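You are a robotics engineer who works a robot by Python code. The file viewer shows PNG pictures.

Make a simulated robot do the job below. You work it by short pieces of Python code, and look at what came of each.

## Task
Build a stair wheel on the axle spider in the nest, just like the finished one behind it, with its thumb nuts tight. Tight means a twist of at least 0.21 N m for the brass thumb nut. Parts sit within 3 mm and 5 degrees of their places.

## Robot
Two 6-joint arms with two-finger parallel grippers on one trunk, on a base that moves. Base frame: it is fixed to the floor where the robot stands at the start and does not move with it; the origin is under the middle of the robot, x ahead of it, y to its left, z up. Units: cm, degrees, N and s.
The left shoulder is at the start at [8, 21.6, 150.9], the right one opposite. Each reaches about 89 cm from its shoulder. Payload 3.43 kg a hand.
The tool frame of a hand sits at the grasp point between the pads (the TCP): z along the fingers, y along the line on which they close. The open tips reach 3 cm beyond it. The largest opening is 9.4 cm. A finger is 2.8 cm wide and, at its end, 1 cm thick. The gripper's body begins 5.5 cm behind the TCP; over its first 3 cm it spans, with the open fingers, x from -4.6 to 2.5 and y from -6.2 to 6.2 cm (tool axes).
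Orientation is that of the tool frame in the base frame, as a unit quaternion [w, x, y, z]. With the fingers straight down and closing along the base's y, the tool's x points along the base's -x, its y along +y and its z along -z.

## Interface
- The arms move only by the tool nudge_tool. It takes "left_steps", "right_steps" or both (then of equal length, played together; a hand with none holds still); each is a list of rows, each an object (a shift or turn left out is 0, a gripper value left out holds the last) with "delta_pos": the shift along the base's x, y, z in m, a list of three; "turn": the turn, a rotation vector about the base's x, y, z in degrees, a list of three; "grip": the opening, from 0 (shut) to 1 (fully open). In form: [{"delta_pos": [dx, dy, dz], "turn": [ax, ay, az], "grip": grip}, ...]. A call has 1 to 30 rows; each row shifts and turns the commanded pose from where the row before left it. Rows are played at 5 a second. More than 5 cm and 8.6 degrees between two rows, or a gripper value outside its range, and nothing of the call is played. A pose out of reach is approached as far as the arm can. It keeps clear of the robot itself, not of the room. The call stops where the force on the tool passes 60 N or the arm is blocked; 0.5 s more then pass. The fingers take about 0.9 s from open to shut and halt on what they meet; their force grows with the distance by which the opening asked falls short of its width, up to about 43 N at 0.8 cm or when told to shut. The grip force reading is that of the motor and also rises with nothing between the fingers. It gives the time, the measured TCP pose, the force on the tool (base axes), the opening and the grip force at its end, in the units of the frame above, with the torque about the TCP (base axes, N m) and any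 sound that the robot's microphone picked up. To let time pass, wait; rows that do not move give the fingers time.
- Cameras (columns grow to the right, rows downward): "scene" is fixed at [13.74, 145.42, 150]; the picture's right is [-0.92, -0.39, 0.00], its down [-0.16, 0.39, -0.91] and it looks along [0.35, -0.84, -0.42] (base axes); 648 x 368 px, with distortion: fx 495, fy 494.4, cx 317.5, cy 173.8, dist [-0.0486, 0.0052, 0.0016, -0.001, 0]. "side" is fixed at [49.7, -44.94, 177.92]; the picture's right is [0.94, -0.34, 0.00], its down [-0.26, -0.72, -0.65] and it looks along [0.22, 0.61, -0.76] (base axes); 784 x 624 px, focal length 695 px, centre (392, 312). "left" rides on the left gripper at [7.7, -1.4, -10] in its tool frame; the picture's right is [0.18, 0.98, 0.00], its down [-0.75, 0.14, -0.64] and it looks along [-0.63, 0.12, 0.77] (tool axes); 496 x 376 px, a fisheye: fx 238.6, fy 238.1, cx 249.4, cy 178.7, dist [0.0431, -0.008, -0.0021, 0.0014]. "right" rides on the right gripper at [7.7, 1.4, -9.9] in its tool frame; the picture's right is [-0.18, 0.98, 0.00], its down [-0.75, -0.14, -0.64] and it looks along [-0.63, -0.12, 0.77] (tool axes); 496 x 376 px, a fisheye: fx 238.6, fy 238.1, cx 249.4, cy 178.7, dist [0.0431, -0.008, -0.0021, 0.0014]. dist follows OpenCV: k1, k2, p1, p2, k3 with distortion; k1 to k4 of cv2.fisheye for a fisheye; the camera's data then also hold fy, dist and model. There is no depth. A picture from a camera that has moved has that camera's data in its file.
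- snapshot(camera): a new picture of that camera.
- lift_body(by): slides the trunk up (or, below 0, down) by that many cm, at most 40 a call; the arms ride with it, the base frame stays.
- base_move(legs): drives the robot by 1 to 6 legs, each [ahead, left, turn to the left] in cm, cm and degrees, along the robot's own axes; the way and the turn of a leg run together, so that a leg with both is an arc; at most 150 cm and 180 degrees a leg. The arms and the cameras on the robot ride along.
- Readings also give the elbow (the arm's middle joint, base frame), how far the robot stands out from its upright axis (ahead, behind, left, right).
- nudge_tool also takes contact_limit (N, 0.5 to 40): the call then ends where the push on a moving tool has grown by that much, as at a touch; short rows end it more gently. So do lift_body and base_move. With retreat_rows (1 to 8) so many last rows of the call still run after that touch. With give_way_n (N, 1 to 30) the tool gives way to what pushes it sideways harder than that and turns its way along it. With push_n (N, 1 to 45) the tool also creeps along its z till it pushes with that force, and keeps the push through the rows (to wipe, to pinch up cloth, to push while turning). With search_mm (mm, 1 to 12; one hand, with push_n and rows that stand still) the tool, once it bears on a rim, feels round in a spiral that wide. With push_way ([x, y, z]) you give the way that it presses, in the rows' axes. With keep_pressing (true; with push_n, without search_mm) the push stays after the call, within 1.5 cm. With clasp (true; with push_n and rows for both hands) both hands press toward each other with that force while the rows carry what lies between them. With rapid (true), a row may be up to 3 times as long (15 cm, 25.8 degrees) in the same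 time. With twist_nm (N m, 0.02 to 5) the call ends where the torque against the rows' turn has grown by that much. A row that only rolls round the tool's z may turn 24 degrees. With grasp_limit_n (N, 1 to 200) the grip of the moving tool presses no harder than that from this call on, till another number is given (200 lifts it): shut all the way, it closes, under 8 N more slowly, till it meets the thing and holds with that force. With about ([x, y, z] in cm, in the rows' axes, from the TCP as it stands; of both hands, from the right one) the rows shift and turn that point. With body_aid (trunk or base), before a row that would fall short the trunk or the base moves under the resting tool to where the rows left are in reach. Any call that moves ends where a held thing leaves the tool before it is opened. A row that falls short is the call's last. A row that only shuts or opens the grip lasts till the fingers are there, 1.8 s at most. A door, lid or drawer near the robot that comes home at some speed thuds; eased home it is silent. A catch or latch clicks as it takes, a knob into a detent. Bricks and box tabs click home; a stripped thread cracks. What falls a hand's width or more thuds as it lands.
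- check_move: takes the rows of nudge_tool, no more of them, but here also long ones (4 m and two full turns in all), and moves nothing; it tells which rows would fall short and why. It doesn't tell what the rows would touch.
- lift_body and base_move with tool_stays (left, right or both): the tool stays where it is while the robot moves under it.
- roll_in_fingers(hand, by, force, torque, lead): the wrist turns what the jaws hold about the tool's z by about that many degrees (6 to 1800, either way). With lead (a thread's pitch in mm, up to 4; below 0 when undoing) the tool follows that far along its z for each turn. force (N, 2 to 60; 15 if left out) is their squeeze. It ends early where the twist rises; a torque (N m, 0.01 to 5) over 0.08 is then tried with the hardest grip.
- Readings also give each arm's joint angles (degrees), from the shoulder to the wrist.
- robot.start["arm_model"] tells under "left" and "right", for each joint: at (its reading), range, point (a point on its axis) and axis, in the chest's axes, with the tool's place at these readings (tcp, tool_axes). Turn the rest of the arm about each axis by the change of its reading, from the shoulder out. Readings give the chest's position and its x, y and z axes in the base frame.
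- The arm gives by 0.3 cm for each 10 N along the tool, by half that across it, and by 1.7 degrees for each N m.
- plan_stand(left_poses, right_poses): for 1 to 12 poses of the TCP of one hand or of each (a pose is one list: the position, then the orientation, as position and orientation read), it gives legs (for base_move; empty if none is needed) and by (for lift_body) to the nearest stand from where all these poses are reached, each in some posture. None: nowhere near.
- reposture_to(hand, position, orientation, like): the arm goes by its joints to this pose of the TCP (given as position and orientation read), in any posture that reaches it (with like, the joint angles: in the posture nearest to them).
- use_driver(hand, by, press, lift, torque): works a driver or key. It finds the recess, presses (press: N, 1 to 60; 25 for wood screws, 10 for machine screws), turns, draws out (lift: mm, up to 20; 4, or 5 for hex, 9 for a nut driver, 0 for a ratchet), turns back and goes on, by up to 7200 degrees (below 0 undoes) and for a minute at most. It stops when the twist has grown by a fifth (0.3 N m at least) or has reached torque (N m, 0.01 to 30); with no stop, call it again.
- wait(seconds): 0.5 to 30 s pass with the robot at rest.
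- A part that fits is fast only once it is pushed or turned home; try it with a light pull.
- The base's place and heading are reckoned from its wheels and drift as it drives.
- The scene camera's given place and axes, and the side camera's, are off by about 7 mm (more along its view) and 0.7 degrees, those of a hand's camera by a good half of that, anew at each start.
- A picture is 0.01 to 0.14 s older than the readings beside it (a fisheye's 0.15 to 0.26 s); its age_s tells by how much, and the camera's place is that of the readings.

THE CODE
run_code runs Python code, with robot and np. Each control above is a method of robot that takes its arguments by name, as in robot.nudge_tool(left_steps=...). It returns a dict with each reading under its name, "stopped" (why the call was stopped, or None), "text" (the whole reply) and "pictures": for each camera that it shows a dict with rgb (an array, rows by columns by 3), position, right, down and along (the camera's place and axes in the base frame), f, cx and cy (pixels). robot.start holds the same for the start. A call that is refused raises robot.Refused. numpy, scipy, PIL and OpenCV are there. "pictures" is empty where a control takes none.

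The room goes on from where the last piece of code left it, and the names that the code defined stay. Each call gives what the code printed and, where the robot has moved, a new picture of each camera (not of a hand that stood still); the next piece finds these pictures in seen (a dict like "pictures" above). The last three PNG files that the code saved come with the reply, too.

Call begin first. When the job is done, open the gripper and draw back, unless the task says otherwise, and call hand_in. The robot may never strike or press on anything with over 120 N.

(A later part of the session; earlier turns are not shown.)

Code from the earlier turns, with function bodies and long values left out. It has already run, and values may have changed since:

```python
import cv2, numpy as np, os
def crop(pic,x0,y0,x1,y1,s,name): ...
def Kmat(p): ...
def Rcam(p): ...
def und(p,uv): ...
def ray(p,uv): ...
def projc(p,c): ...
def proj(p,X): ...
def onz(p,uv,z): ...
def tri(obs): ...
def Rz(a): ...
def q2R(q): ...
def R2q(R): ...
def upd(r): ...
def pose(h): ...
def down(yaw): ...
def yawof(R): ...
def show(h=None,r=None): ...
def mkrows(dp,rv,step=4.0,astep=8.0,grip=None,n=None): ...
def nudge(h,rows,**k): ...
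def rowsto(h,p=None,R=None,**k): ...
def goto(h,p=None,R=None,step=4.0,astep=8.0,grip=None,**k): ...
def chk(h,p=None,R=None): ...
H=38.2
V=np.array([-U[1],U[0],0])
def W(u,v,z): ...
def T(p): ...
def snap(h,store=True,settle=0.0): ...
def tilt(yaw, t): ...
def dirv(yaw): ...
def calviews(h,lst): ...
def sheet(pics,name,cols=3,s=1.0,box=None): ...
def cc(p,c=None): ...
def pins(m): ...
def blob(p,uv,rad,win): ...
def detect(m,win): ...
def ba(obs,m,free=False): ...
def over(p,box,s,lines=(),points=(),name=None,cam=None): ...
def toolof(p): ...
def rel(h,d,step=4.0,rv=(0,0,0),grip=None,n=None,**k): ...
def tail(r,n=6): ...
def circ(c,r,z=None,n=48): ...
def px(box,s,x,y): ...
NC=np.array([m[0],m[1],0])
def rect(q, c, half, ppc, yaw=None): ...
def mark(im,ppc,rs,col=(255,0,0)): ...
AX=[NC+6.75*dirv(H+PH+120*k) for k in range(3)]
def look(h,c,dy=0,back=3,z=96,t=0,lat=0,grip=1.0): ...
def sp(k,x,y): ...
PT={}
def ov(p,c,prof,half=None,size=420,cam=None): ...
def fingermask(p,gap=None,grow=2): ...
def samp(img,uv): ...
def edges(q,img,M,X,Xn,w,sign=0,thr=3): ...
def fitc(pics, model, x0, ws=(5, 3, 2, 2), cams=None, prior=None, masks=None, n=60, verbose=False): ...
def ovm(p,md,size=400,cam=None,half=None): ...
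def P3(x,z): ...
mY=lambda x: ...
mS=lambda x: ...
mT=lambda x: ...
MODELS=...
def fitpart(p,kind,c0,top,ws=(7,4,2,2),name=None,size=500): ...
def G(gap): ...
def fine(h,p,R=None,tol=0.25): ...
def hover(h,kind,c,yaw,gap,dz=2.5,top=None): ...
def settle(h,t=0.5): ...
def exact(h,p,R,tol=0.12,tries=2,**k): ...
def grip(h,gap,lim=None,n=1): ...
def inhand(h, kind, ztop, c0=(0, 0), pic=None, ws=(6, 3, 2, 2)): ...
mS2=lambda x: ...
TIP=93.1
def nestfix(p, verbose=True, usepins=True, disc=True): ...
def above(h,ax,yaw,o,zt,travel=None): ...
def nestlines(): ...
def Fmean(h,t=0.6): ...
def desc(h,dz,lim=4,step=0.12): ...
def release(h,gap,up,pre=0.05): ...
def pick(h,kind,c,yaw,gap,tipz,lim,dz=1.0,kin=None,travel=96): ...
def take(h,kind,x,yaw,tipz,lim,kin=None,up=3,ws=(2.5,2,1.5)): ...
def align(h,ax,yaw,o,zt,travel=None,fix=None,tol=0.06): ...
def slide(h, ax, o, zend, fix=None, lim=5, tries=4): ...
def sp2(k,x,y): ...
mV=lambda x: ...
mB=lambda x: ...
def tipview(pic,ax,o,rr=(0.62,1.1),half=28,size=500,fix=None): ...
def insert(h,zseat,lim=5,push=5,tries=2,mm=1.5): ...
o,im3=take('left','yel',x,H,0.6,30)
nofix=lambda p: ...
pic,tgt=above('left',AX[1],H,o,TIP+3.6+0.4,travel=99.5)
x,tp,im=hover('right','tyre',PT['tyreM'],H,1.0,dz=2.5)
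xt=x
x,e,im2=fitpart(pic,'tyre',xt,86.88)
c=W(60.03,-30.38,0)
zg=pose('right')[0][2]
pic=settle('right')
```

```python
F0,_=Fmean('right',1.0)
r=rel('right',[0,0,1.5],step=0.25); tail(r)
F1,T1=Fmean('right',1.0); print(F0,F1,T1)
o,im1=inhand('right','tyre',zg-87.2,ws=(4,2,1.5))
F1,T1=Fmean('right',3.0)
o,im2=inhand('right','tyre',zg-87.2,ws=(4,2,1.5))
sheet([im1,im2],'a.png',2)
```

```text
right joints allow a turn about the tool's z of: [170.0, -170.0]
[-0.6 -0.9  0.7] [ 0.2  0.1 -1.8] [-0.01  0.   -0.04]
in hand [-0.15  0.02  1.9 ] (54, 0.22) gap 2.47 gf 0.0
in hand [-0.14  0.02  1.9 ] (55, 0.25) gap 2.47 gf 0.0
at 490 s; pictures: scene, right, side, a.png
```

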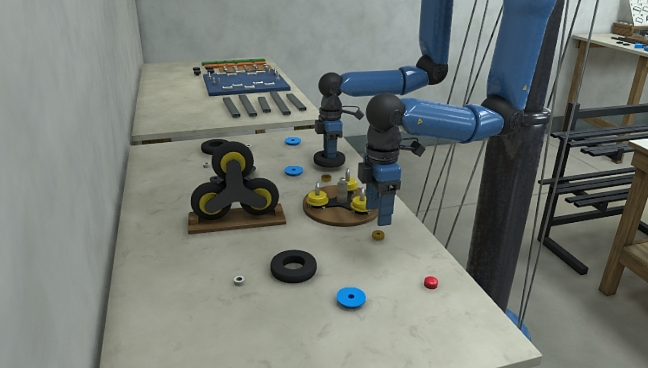

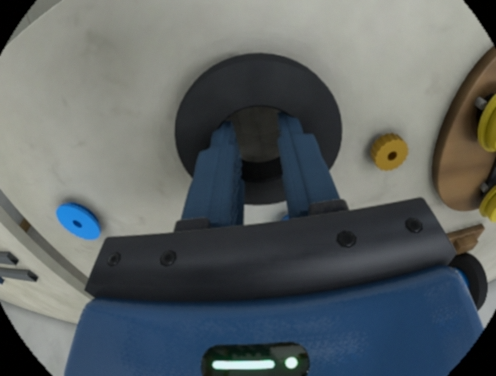

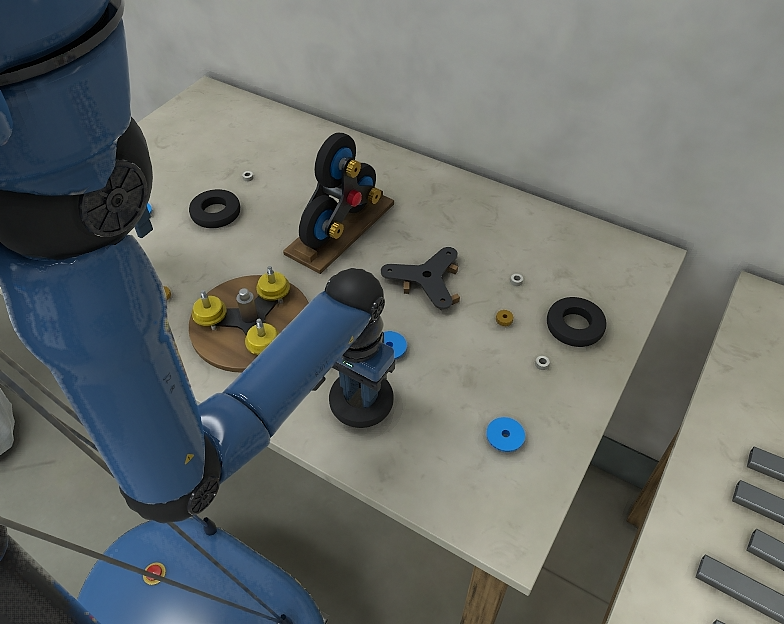

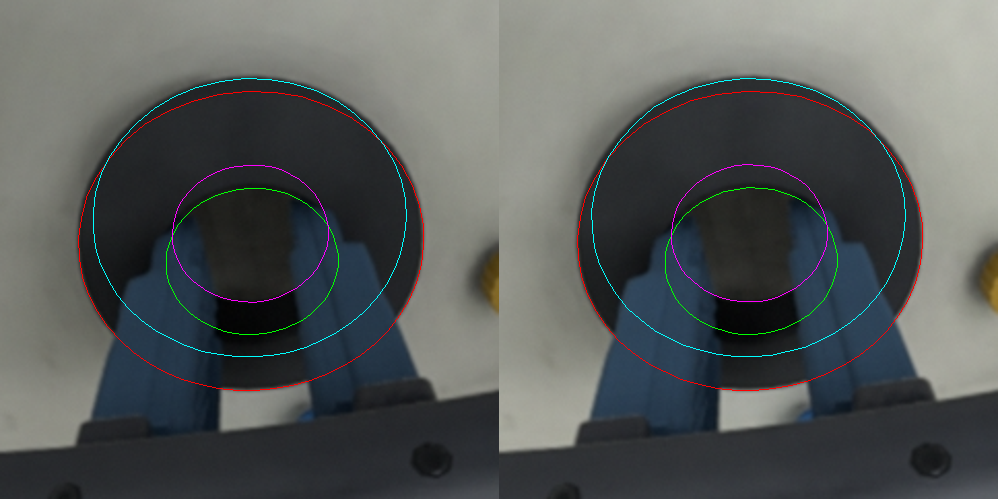

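```python
o=np.array([-0.07,0.0,zg-87.2])
goto('right',P3(pose('right')[0],99),step=1.5)
goto('right',P3(AX[0],99),down(H),step=2)
pic,tgt=above('right',AX[0],H,o,97.8); o2,im1=inhand('right','tyre',o[2],pic=pic,ws=(3,2,1.5))
st=desc('right',97.8-94.0,lim=3,step=0.25)
pic=settle('right'); print(T(pose('right')[0]-tgt))
im2=over(pic,(160,0,360,210),3.5,[(circ(AX[0],0.4,TIP),'red'),(circ(AX[0],2.27,89.45),'lime'),(circ(NC,1.4,91.6),'red')])
sheet([im1,im2],'a.png',2)
```

```text
in hand [-0.11  0.01  1.9 ] (53, 0.45) gap 2.47 gf 0.1
  desc -> [70.71 -4.49 94.03] free F(uvz) [ 0.   0.  -0.9] T [-0.01 -0.    0.03]
[-0.12  0.03 -3.79]
at 512 s; pictures: scene, right, side, a.png
```

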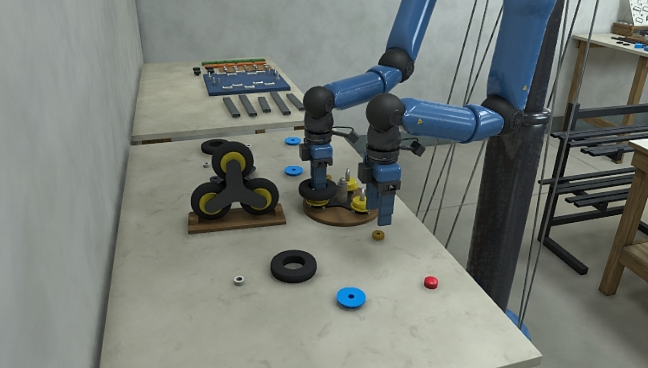

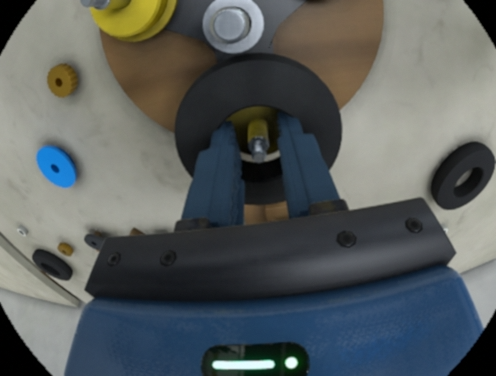

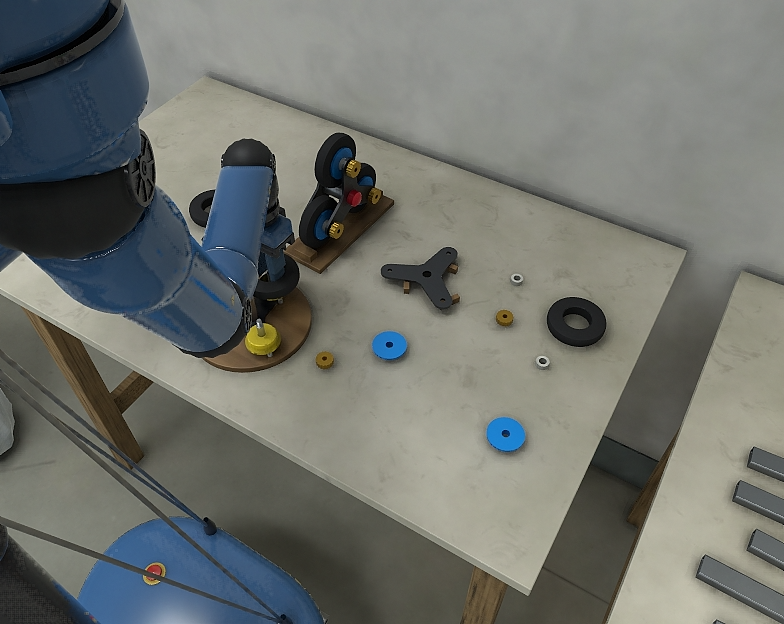

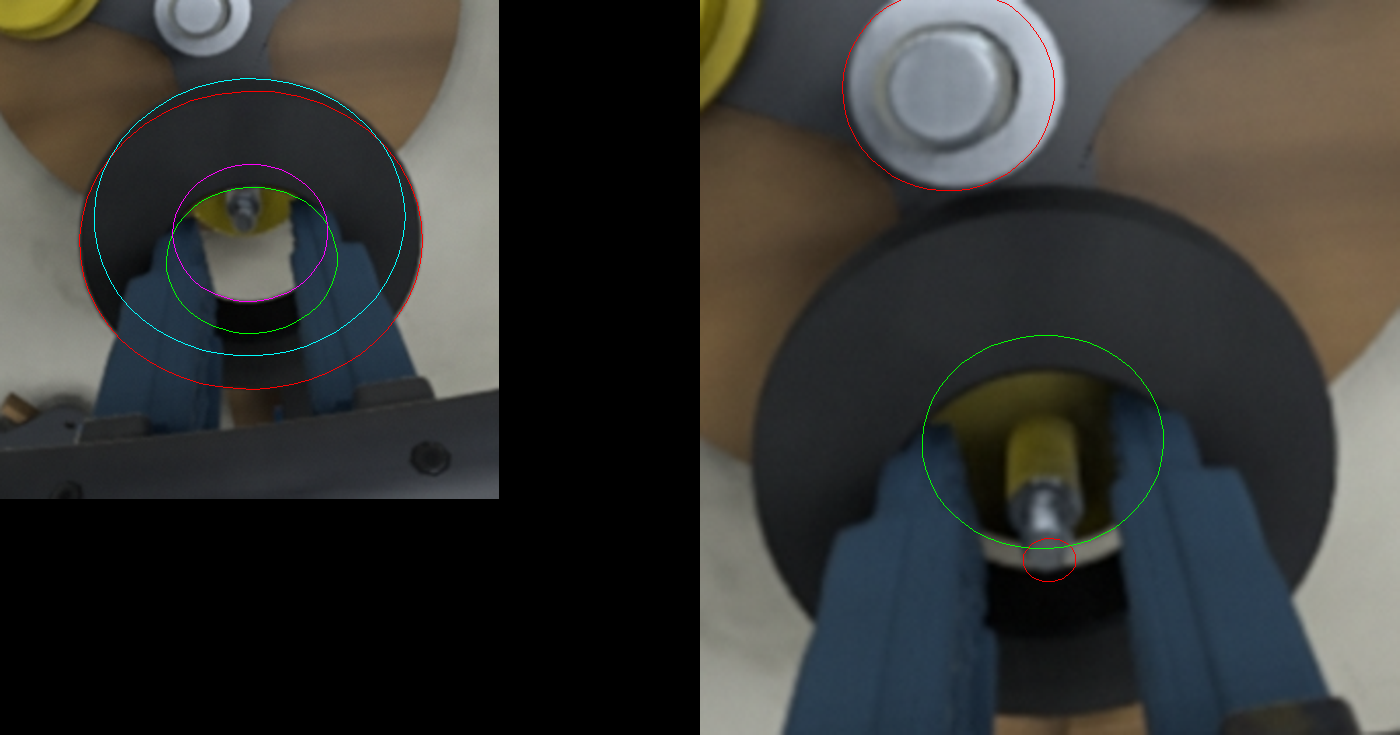

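```python
st=desc('right',1.9,lim=5,step=0.07)
pic=settle('right'); show('right'); print(T(pose('right')[0]-tgt))
o2,im1=inhand('right','tyre',o[2],pic=pic,ws=(3,2,1.5))
im2=over(pic,(160,0,360,210),3.5,[(circ(AX[0],0.4,TIP),'red'),(circ(AX[0],2.27,89.45),'lime'),(circ(NC,1.4,91.6),'red')])
sheet([im1,im2],'a.png',2)
```

```text
desc -> [70.92 -4.63 92.5 ] stopped F(uvz) [0.92 0.68 0.6 ] T [ 0.02  0.01 -0.01]
right p [58.47 40.08 92.48] yaw 37.9 zax [-0. -0. -1.] F [-0.4, 1.0, 0.5] T [0.04, 0.04, -0.01] gap 2.47 gf 0.0 J [-31.9, 20.3, 0.0, 67.1, 0.1, -87.7, 32.2]
  stopped: None | t 521.4 chest [22.69, 7.49, 150.89]
[-0.05 -0.12 -5.32]
in hand [-0.1   0.01  1.9 ] (53, 0.3) gap 2.47 gf 0.0
at 522 s; pictures: scene, right, side, a.png
```

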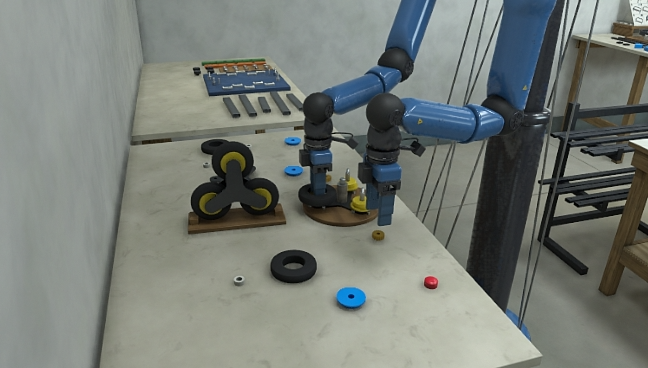

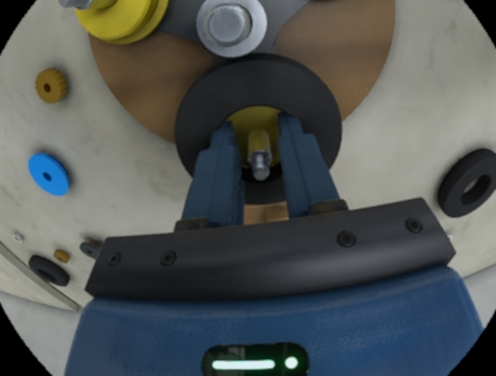

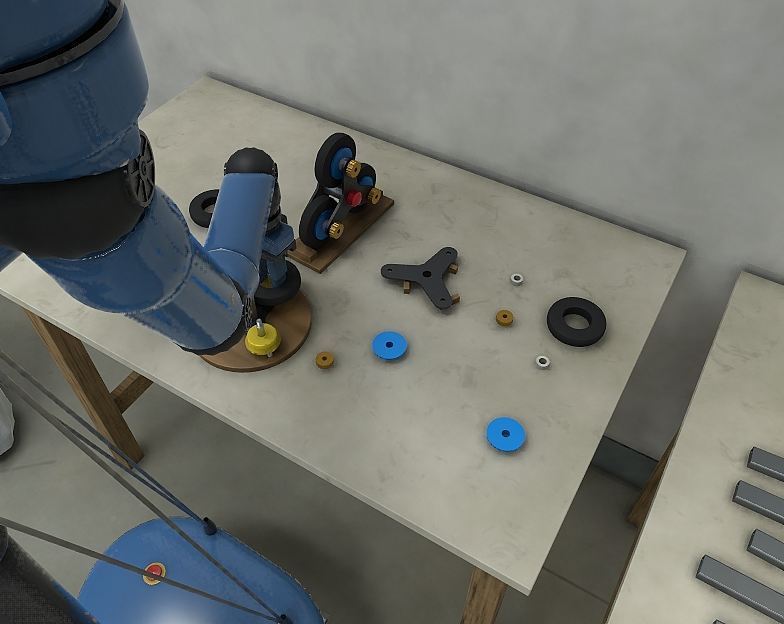

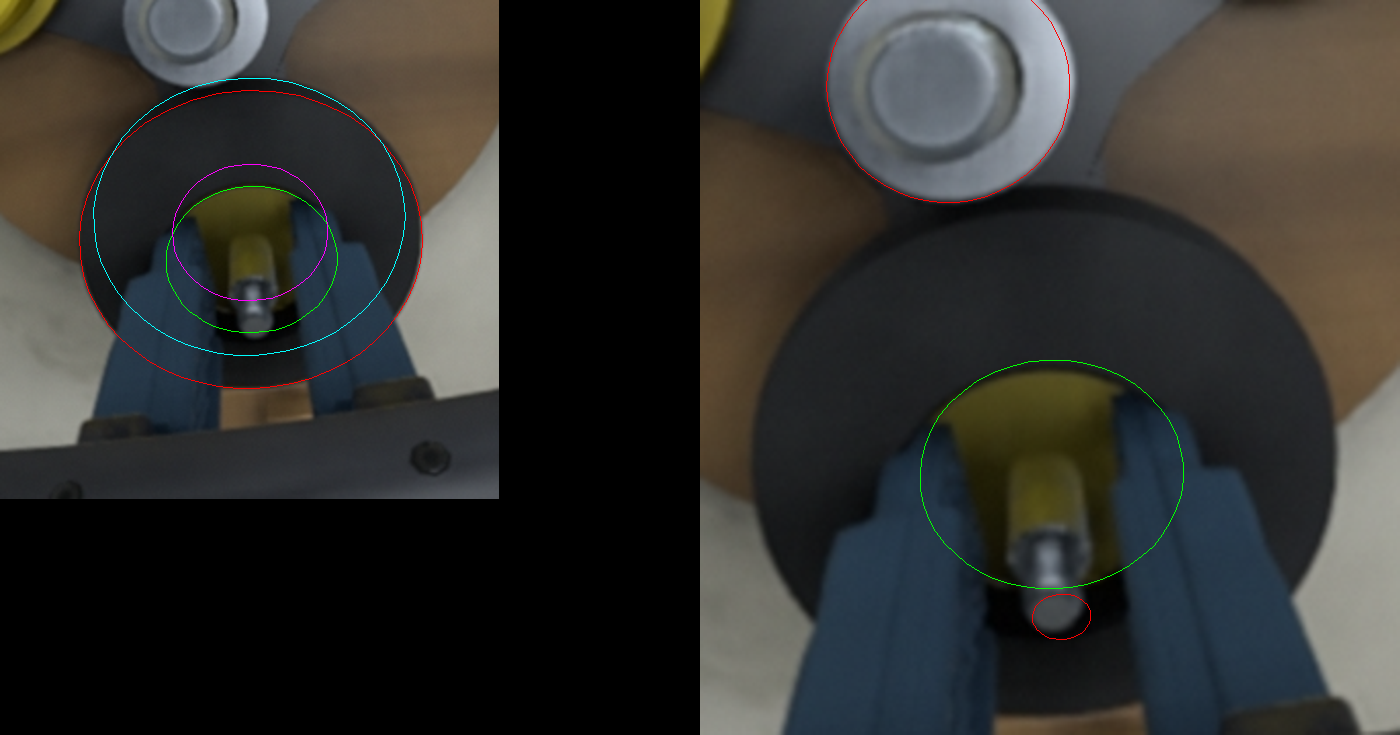

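```python
rel('right',[0,0,0.06])
r=nudge('right',[{'grip':G(1.75)},{},{}]); print(r['right_finger_gap'],r['right_gripper_force']); tail(r)
r=rel('right',[0,0,1.6],step=0.2,contact_limit=3); tail(r)
def feel(h,gap,zstart,zend,lim=4):
    grip(h,gap,n=1); z=pose(h)[0][2]
    if z>zstart: desc(h,z-zstart,lim=3,step=0.25)
    st=desc(h,pose(h)[0][2]-zend,lim=lim,step=0.06); settle(h); print(' felt tips at',round(pose(h)[0][2]-3,2),st); return st
feel('right',6.2,93.8,92.9)
pic=settle('right'); over(pic,(140,0,380,210),3.5,[(circ(AX[0],4.85,90.0),'red'),(circ(AX[0],2.39,90.25),'lime')],name='a.png');
```

```text
1.75 0.1
   right joints allow a turn about the tool's z of: [140.0, -200.0]
   right joints allow a turn about the tool's z of: [140.0, -200.0]
  desc -> [70.74 -4.53 93.74] free F(uvz) [-0.47 -0.27 -0.2 ] T [-0.02  0.    0.  ]
  desc -> [70.72 -4.69 93.32] stopped F(uvz) [-0.15  0.62  1.6 ] T [-0.04  0.   -0.01]
 felt tips at 90.35 True
at 535 s; pictures: scene, right, side, a.png
```

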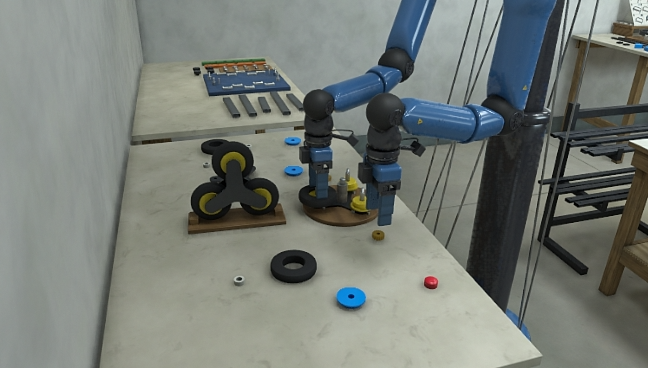

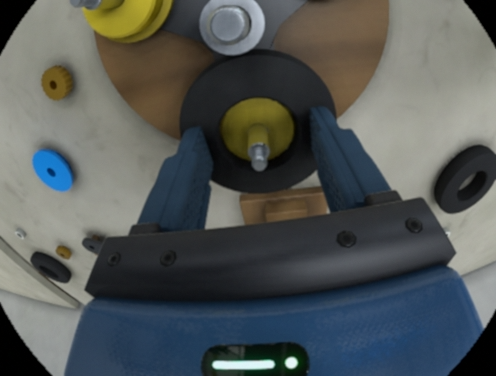

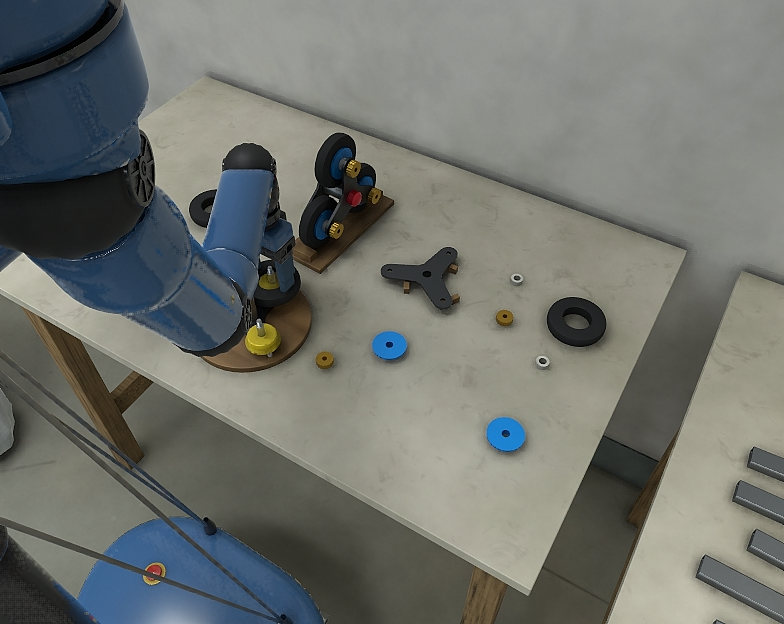

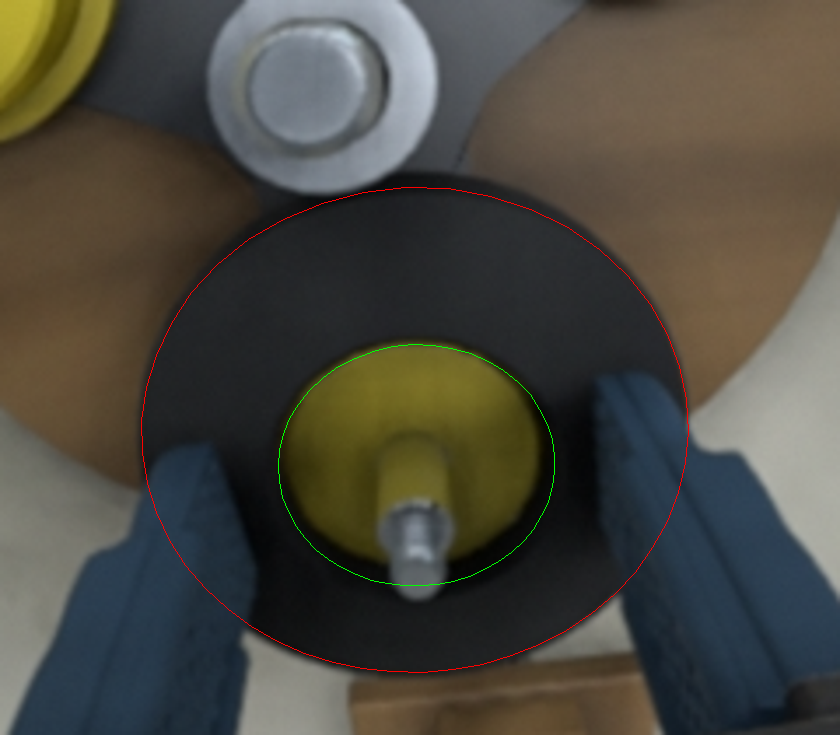

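```python
rel('right',[0,0,5.5],step=0.8)
goto('right',W(70,-22,99),down(H))
x,im2=pick('right','blue',PT['blueA'],H,7.6,0.6,25,travel=97)
o,im3=take('right','blue',x,H,0.58,25)
goto('right',P3(pose('right')[0],99),step=2)
pic,tgt=above('right',AX[0],H,o,TIP+3.6+0.4,travel=99); print(T(pose('right')[0]-tgt))
o2,im4=inhand('right','blue',o[2],pic=pic,ws=(3,2,1.5))
sheet([im2,im3,im4],'a.png',3)
```

```text
part [ 71.91 -28.02  86.2 ] (96, 0.26) tool [ 72.06 -28.16  90.2 ] off(tool) [0.16 0.14 4.  ]
in hand [-0.06  0.01  2.38] (81, 0.34) gap 5.57 gf 25.1
[ 0.11 -0.02  0.01]
in hand [-0.08  0.01  2.38] (81, 0.26) gap 5.57 gf 24.7
at 556 s; pictures: scene, right, side, a.png
```

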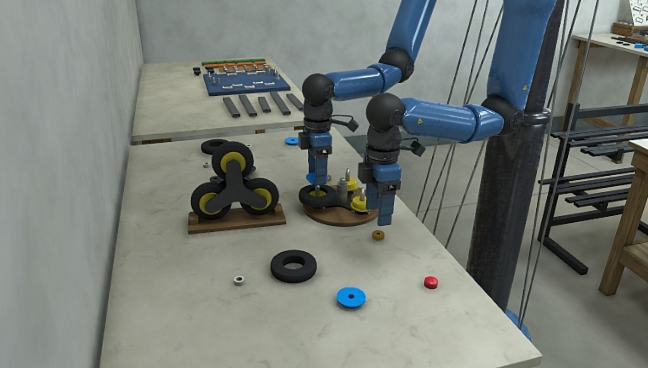

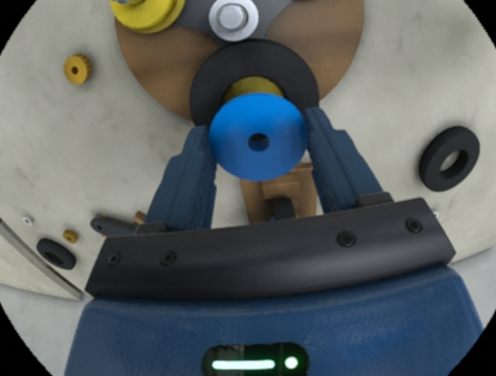

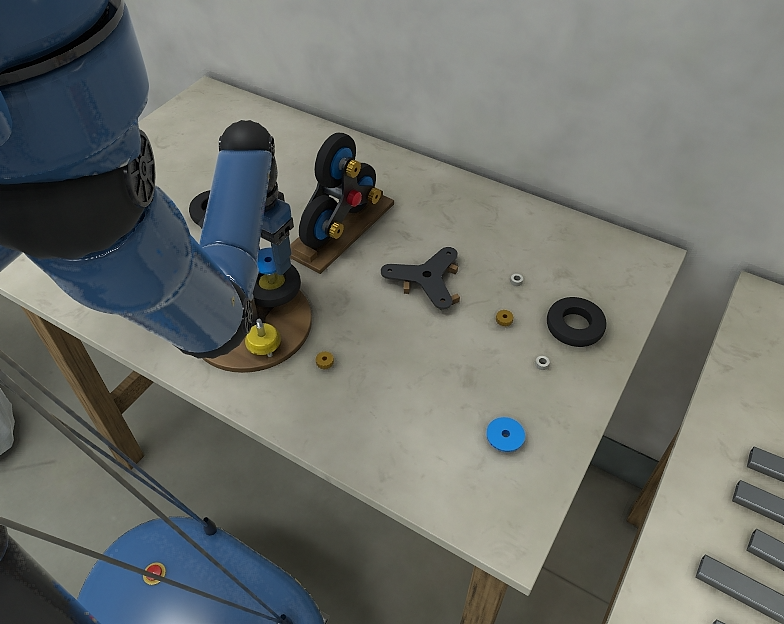

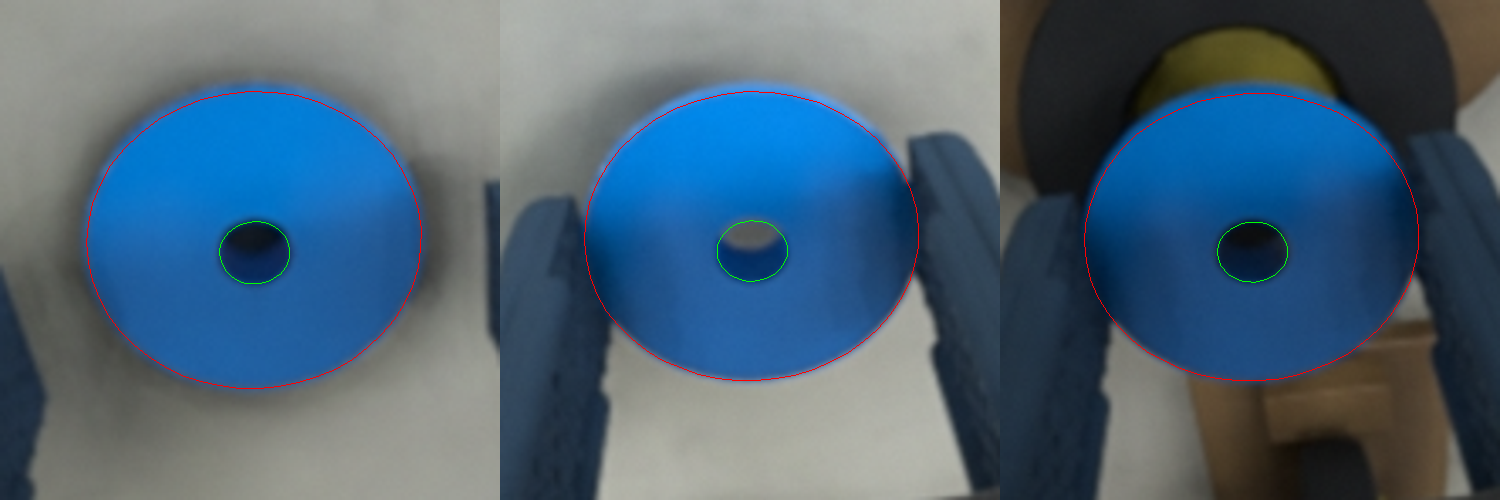

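```python
dz=insert('right',93.32,push=4)
pic=settle('right'); show('right')
sheet([tipview(pic,AX[0],o,(0.62,2.87),half=75,size=600,fix=nofix)],'a.png',3)
```

```text
desc -> [70.86 -4.52 93.6 ] free F(uvz) [-0.12 -0.16  0.4 ] T [-0.02 -0.01  0.01]
  desc -> [70.78 -4.57 93.41] stopped F(uvz) [ 0.55 -0.43  1.  ] T [-0.04  0.    0.01]
 ended 0.06 over the expected seat
right p [58.48 40.25 93.38] yaw 37.9 zax [-0.01  0.   -1.  ] F [-0.2, -0.4, 0.8] T [0.01, -0.02, -0.01] gap 5.57 gf 24.8 J [-31.8, 20.1, 0.0, 68.8, 0.3, -88.9, 32.1]
  stopped: None | t 565.7 chest [22.79, 7.44, 150.87]
  part-axle [ 0.1   0.06 90.98]
at 566 s; pictures: scene, right, side, a.png
```

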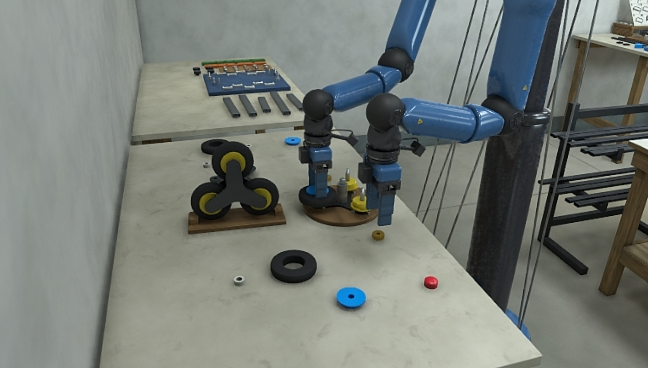

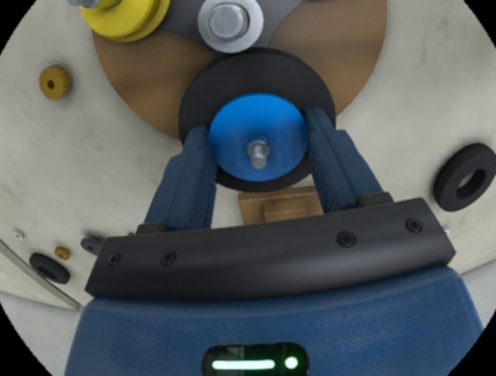

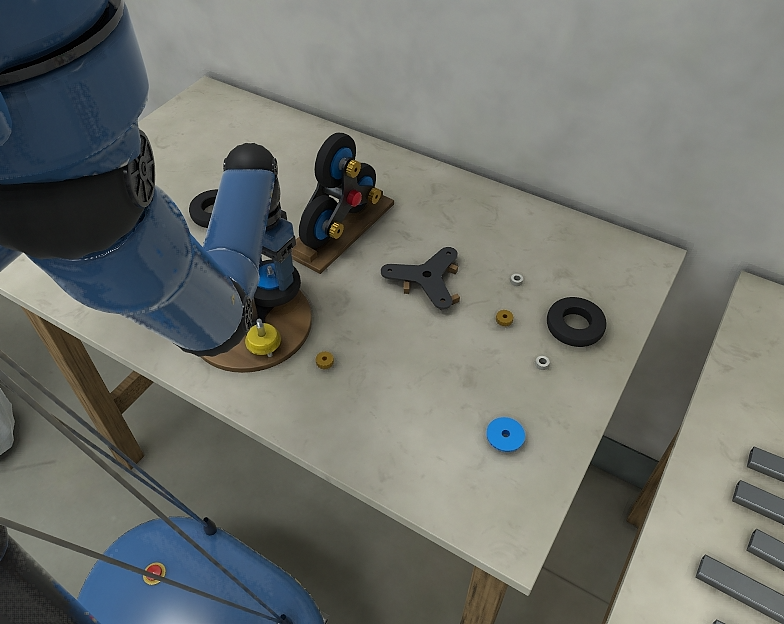

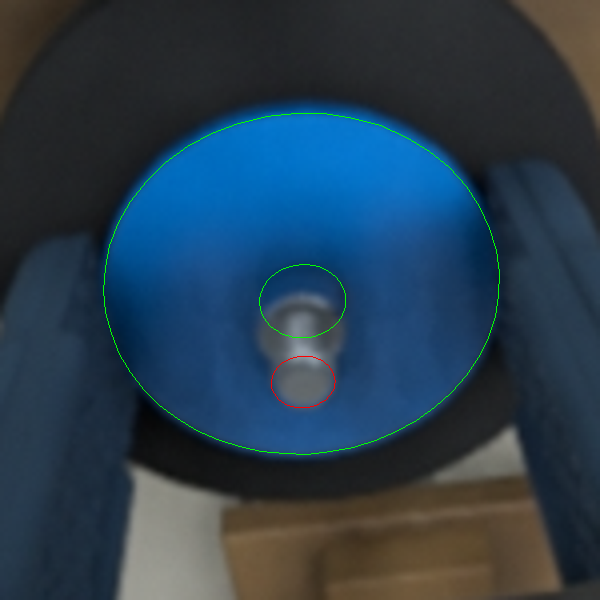

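```python
rel('right',[0,0,0.06]); grip('right',6.8,n=2); rel('right',[0,0,1.2],step=0.3)
feel('right',3.0,94.2,93.3,lim=5)
rel('right',[0,0,5.3],step=0.8)
goto('right',W(66,-28,99),down(H))
def taketyre(h,c,yaw=H,travel=96):
    goto(h,P3(c,travel),down(yaw),grip=G(1.0))
    x,tp,im=hover(h,'tyre',c,yaw,1.0,dz=1.5)
    exact(h,P3(x,90.6),down(yaw))
    st=desc(h,pose(h)[0][2]-89.17,lim=3,step=0.1); settle(h); zg=pose(h)[0][2]
    if st: print('touched early'); return None,im,im
    for g in (2.0,2.6,3.1):
        r=nudge(h,[{'grip':G(g)},{},{}],grasp_limit_n=200)
    print('gap',r[h+'_finger_gap']); rel(h,[0,0,1.5],step=0.25); print('F',Fmean(h,1.0)[0])
    o,im1=inhand(h,'tyre',zg-87.2,ws=(4,2,1.5)); return o,im,im1
o,im1,im2=taketyre('left',W(82.8,19.8,0))
sheet([im1,im2],'a.png',2); show('left')
```

```text
desc -> [71.   -4.49 94.14] free F(uvz) [-0.47 -0.27  0.7 ] T [-0.03 -0.01 -0.01]
  desc -> [70.87 -4.55 93.67] stopped F(uvz) [-0.06 -0.08  0.5 ] T [-0.03 -0.02 -0.01]
   right joints allow a turn about the tool's z of: [140.0, -200.0] | heard: snap | stopped in row 11 (right hand): the force on the tool changed by as much as was asked; the commanded pose now lies on the row's line, as far along as the tool got
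 felt tips at 90.69 True
part [82.69 19.78 87.2 ] (76, 0.16) tool [82.86 19.67 91.66] off(tool) [0.18 0.12 4.46]
  desc -> [82.85 19.81 89.29] free F(uvz) [-0.52  0.15 -0.5 ] T [-0.02 -0.05 -0.01]
gap 2.44
F [-0.6  0.3 -1.1]
in hand [-0.02  0.01  2.06] (58, 0.27) gap 2.48 gf 0.0
left p [52.71 66.69 90.67] yaw 38.3 zax [-0. -0. -1.] F [-0.2, 0.1, -1.1] T [-0.02, -0.03, 0.03] gap 2.48 gf 0.0 J [7.2, 32.4, 0.0, 44.1, 0.0, -76.6, -7.1]
  stopped: None | t 603.2 chest [22.82, 7.47, 150.87]
at 604 s; pictures: scene, right, left, side, a.png
```

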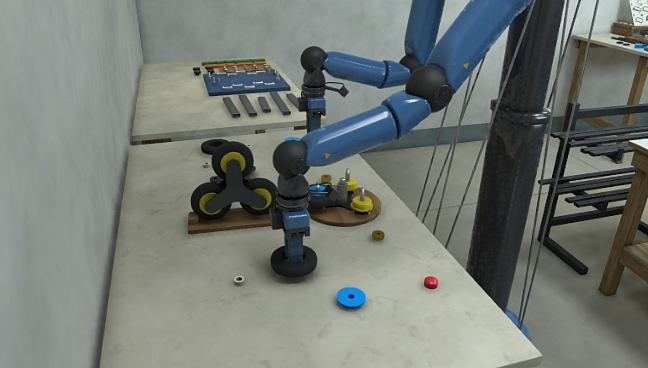

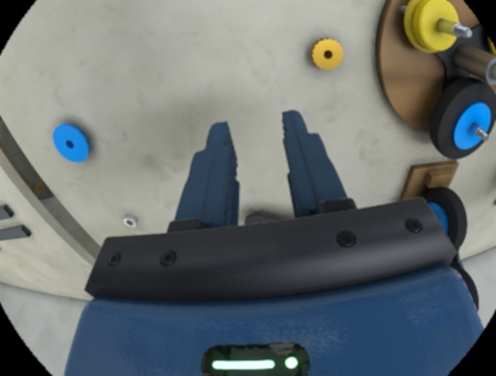

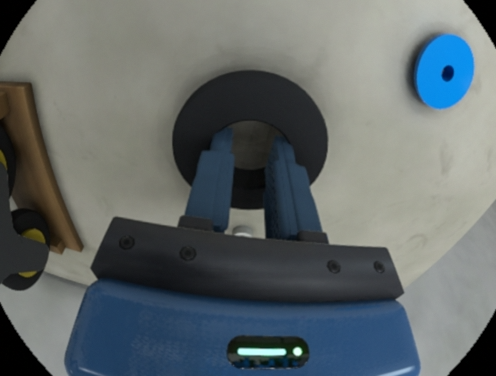

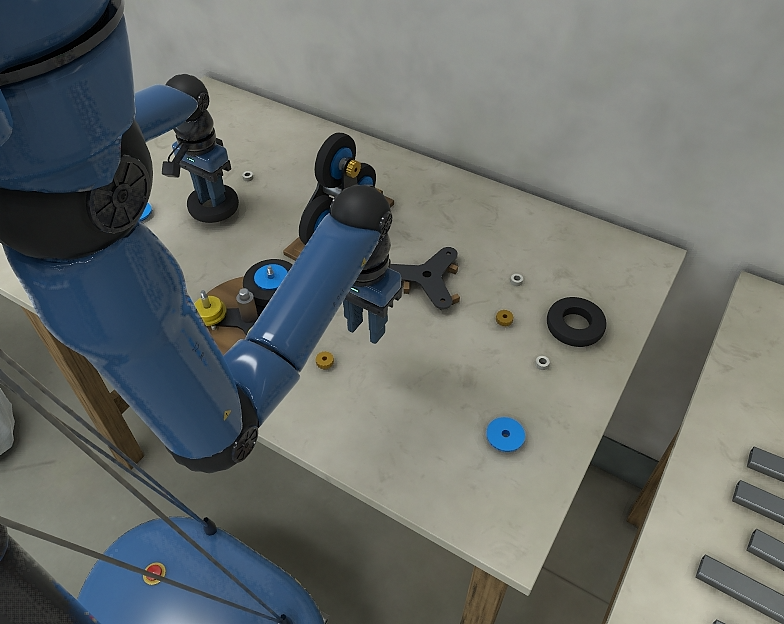

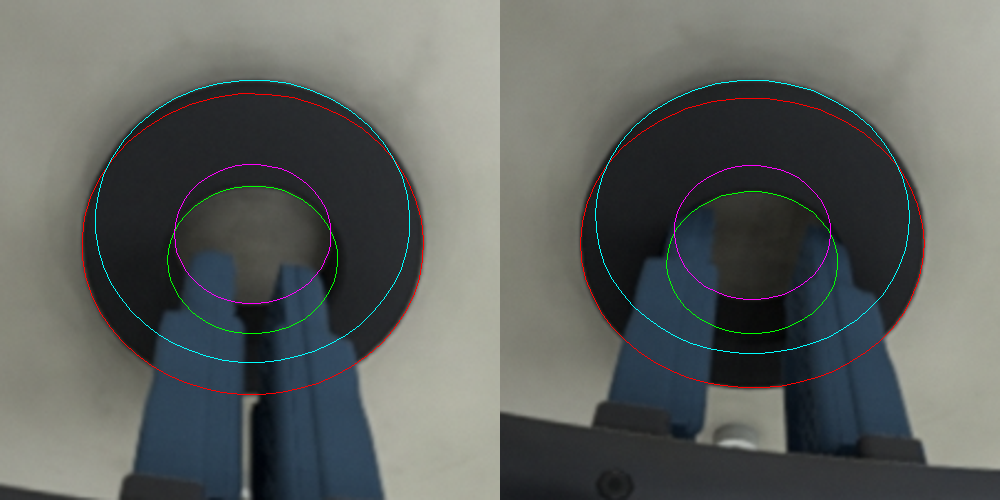

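```python
def puttyre(h,ax,o,via):
    goto(h,P3(pose(h)[0],99),step=1.5)
    for v_ in via: goto(h,v_,down(H),step=2)
    goto(h,P3(ax,99),down(H),step=2)
    o=np.array([o[0]*0.5+0.02,0,o[2]])
    pic,tgt=above(h,ax,H,o,97.8)
    st=desc(h,97.8-94.3,lim=3,step=0.25)
    if st: return False,pic
    pic=exact(h,P3(tgt,94.2),down(H),tol=0.1)
    st=desc(h,2.1,lim=5,step=0.07); pic=settle(h); z=pose(h)[0][2]; print('z',z,T(pose(h)[0]-tgt))
    return z<92.75,pic
def droptyre(h):
    rel(h,[0,0,0.06]); r=nudge(h,[{'grip':G(1.75)},{},{}]); r=rel(h,[0,0,1.6],step=0.2,contact_limit=3); print(r['stopped'])
    feel(h,6.2,93.8,92.9,lim=5)
ok,pic=puttyre('left',AX[1],o,[W(66,14,99)])
im1=over(pic,(140,20,380,230),3)
if ok:
    droptyre('left'); pic=settle('left')
im2=over(pic,(140,20,380,230),3,[(circ(AX[1],4.85,90.05),'red'),(circ(AX[1],2.39,90.3),'lime')])
sheet([im1,im2],'a.png',2)
```

```text
desc -> [60.67  1.13 94.46] free F(uvz) [-0.61 -0.29 -2.7 ] T [0.03 0.03 0.  ]
  desc -> [60.64  1.17 92.48] stopped F(uvz) [-0.31  0.25  1.4 ] T [0.02 0.02 0.03]
z 92.46899249135704 [ 0.07 -0.01 -5.33]
None
  desc -> [60.79  1.05 93.85] free F(uvz) [ 0.07 -0.56  0.4 ] T [-0.01 -0.   -0.02]
  desc -> [60.73  1.22 93.27] stopped F(uvz) [-0.9  -0.18  0.8 ] T [0.03 0.02 0.01]
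 felt tips at 90.3 True
at 650 s; pictures: scene, left, side, a.png
```

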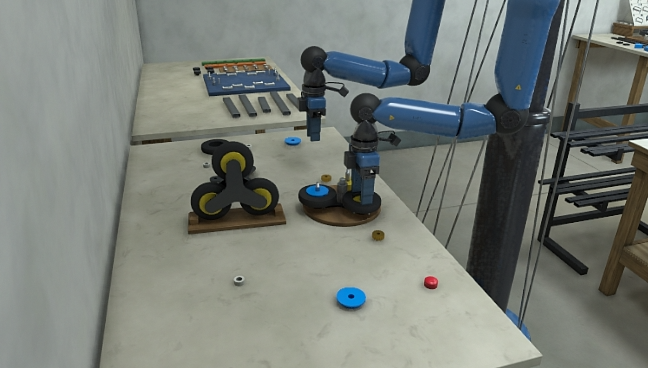

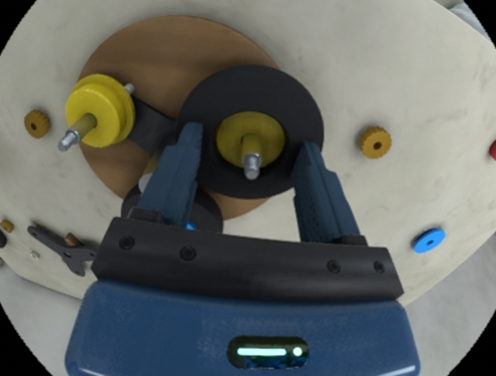

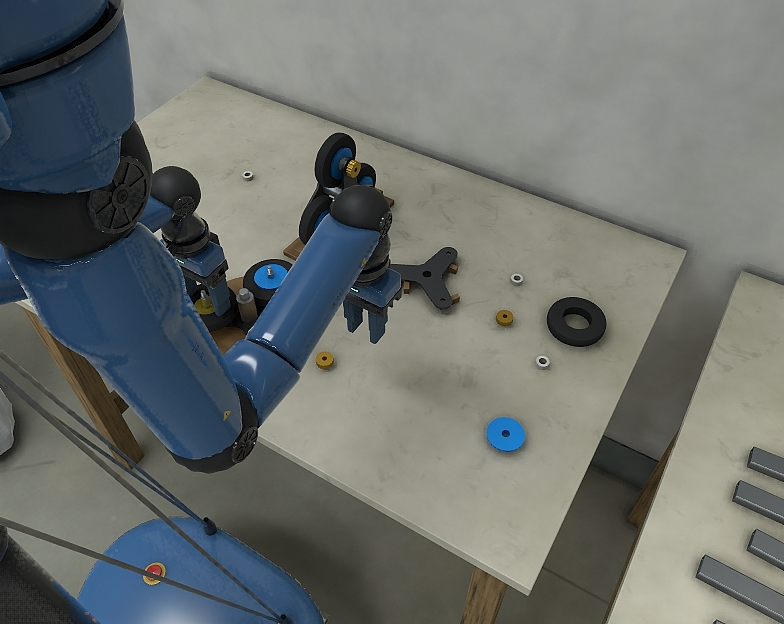

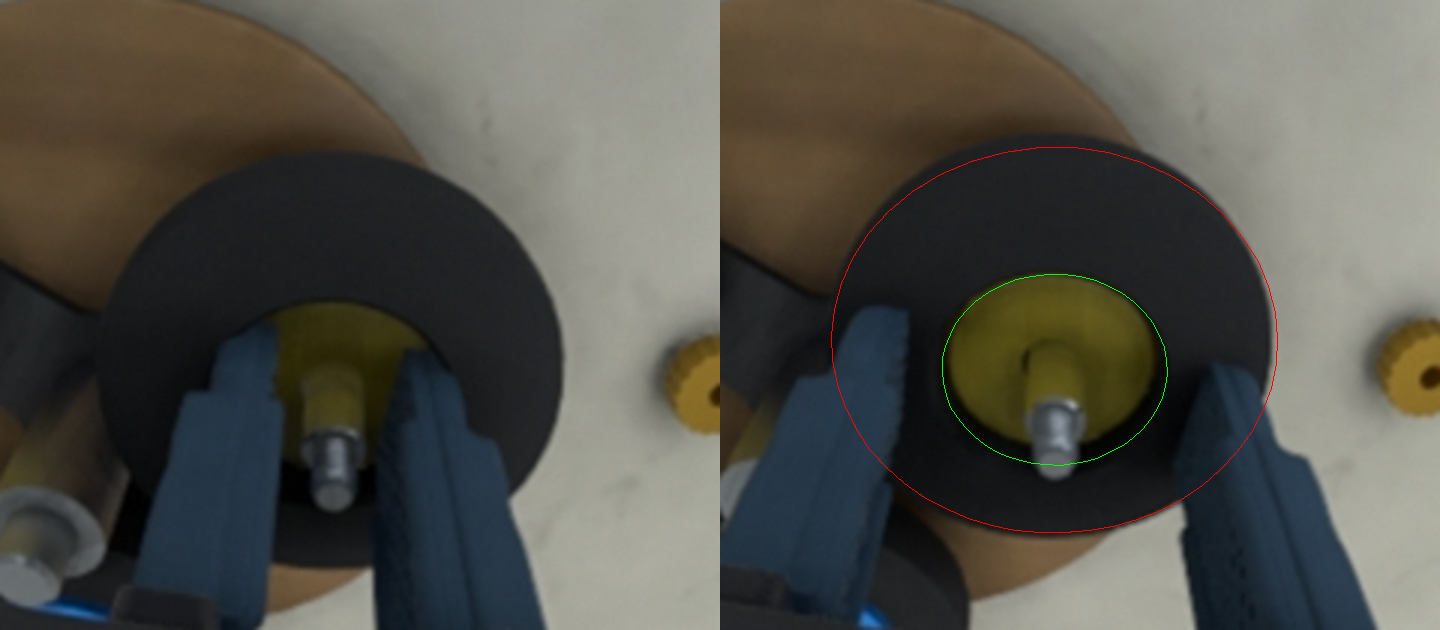

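```python
rel('left',[0,0,5.7],step=0.8)
goto('left',W(66,16,99),down(H))
x,im2=pick('left','blue',W(74,32.5,0),H,7.6,0.6,25,travel=97)
o,im3=take('left','blue',x,H,0.58,25)
goto('left',P3(pose('left')[0],99),step=2)
pic,tgt=above('left',AX[1],H,o,TIP+3.6+0.4,travel=99); print(T(pose('left')[0]-tgt))
dz=insert('left',93.32,push=4)
pic=settle('left'); im4=tipview(pic,AX[1],o,(0.62,2.87),half=75,fix=nofix)
def snapblue(h):
    rel(h,[0,0,0.06]); r=grip(h,6.8,n=2); tail(r); rel(h,[0,0,1.2],step=0.3)
    feel(h,3.0,94.2,93.3,lim=5)
if dz<0.25: snapblue('left')
sheet([im2,im3,im4],'a.png',3)
```

```text
part [74.04 32.53 86.2 ] (94, 0.25) tool [73.85 32.19 90.38] off(tool) [-0.19  0.32  4.18]
in hand [0.08 0.   2.28] (81, 0.28) gap 5.62 gf 25.0
[-0.05 -0.02  0.05]
  desc -> [60.74  1.14 95.26] stopped F(uvz) [-0.62 -0.15 -0.7 ] T [0.03 0.02 0.02]
   left joints allow a turn about the tool's z of: [190.0, -150.0] | the left tool went since the first touch: [-0.02, 0.03, 0.0]
  search -> [60.78  1.22 93.27] F [0.26 0.17 4.3 ] zax [ 0.  0. -1.]
 ended -0.08 over the expected seat
  part-axle [ 0.04 -0.02 90.93]
   left joints allow a turn about the tool's z of: [190.0, -150.0]
  desc -> [60.59  1.31 94.14] free F(uvz) [ 0.03 -0.28  0.5 ] T [-0.04  0.    0.  ]
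  desc -> [60.88  1.14 93.63] stopped F(uvz) [-0.08  0.06  0.4 ] T [ 0.04  0.02 -0.01]
   left joints allow a turn about the tool's z of: [190.0, -150.0] | heard: snap | stopped in row 12 (left hand): the force on the tool changed by as much as was asked; the commanded pose now lies on the row's line, as far along as the tool got
 felt tips at 90.73 True
at 707 s; pictures: scene, left, side, a.png
```

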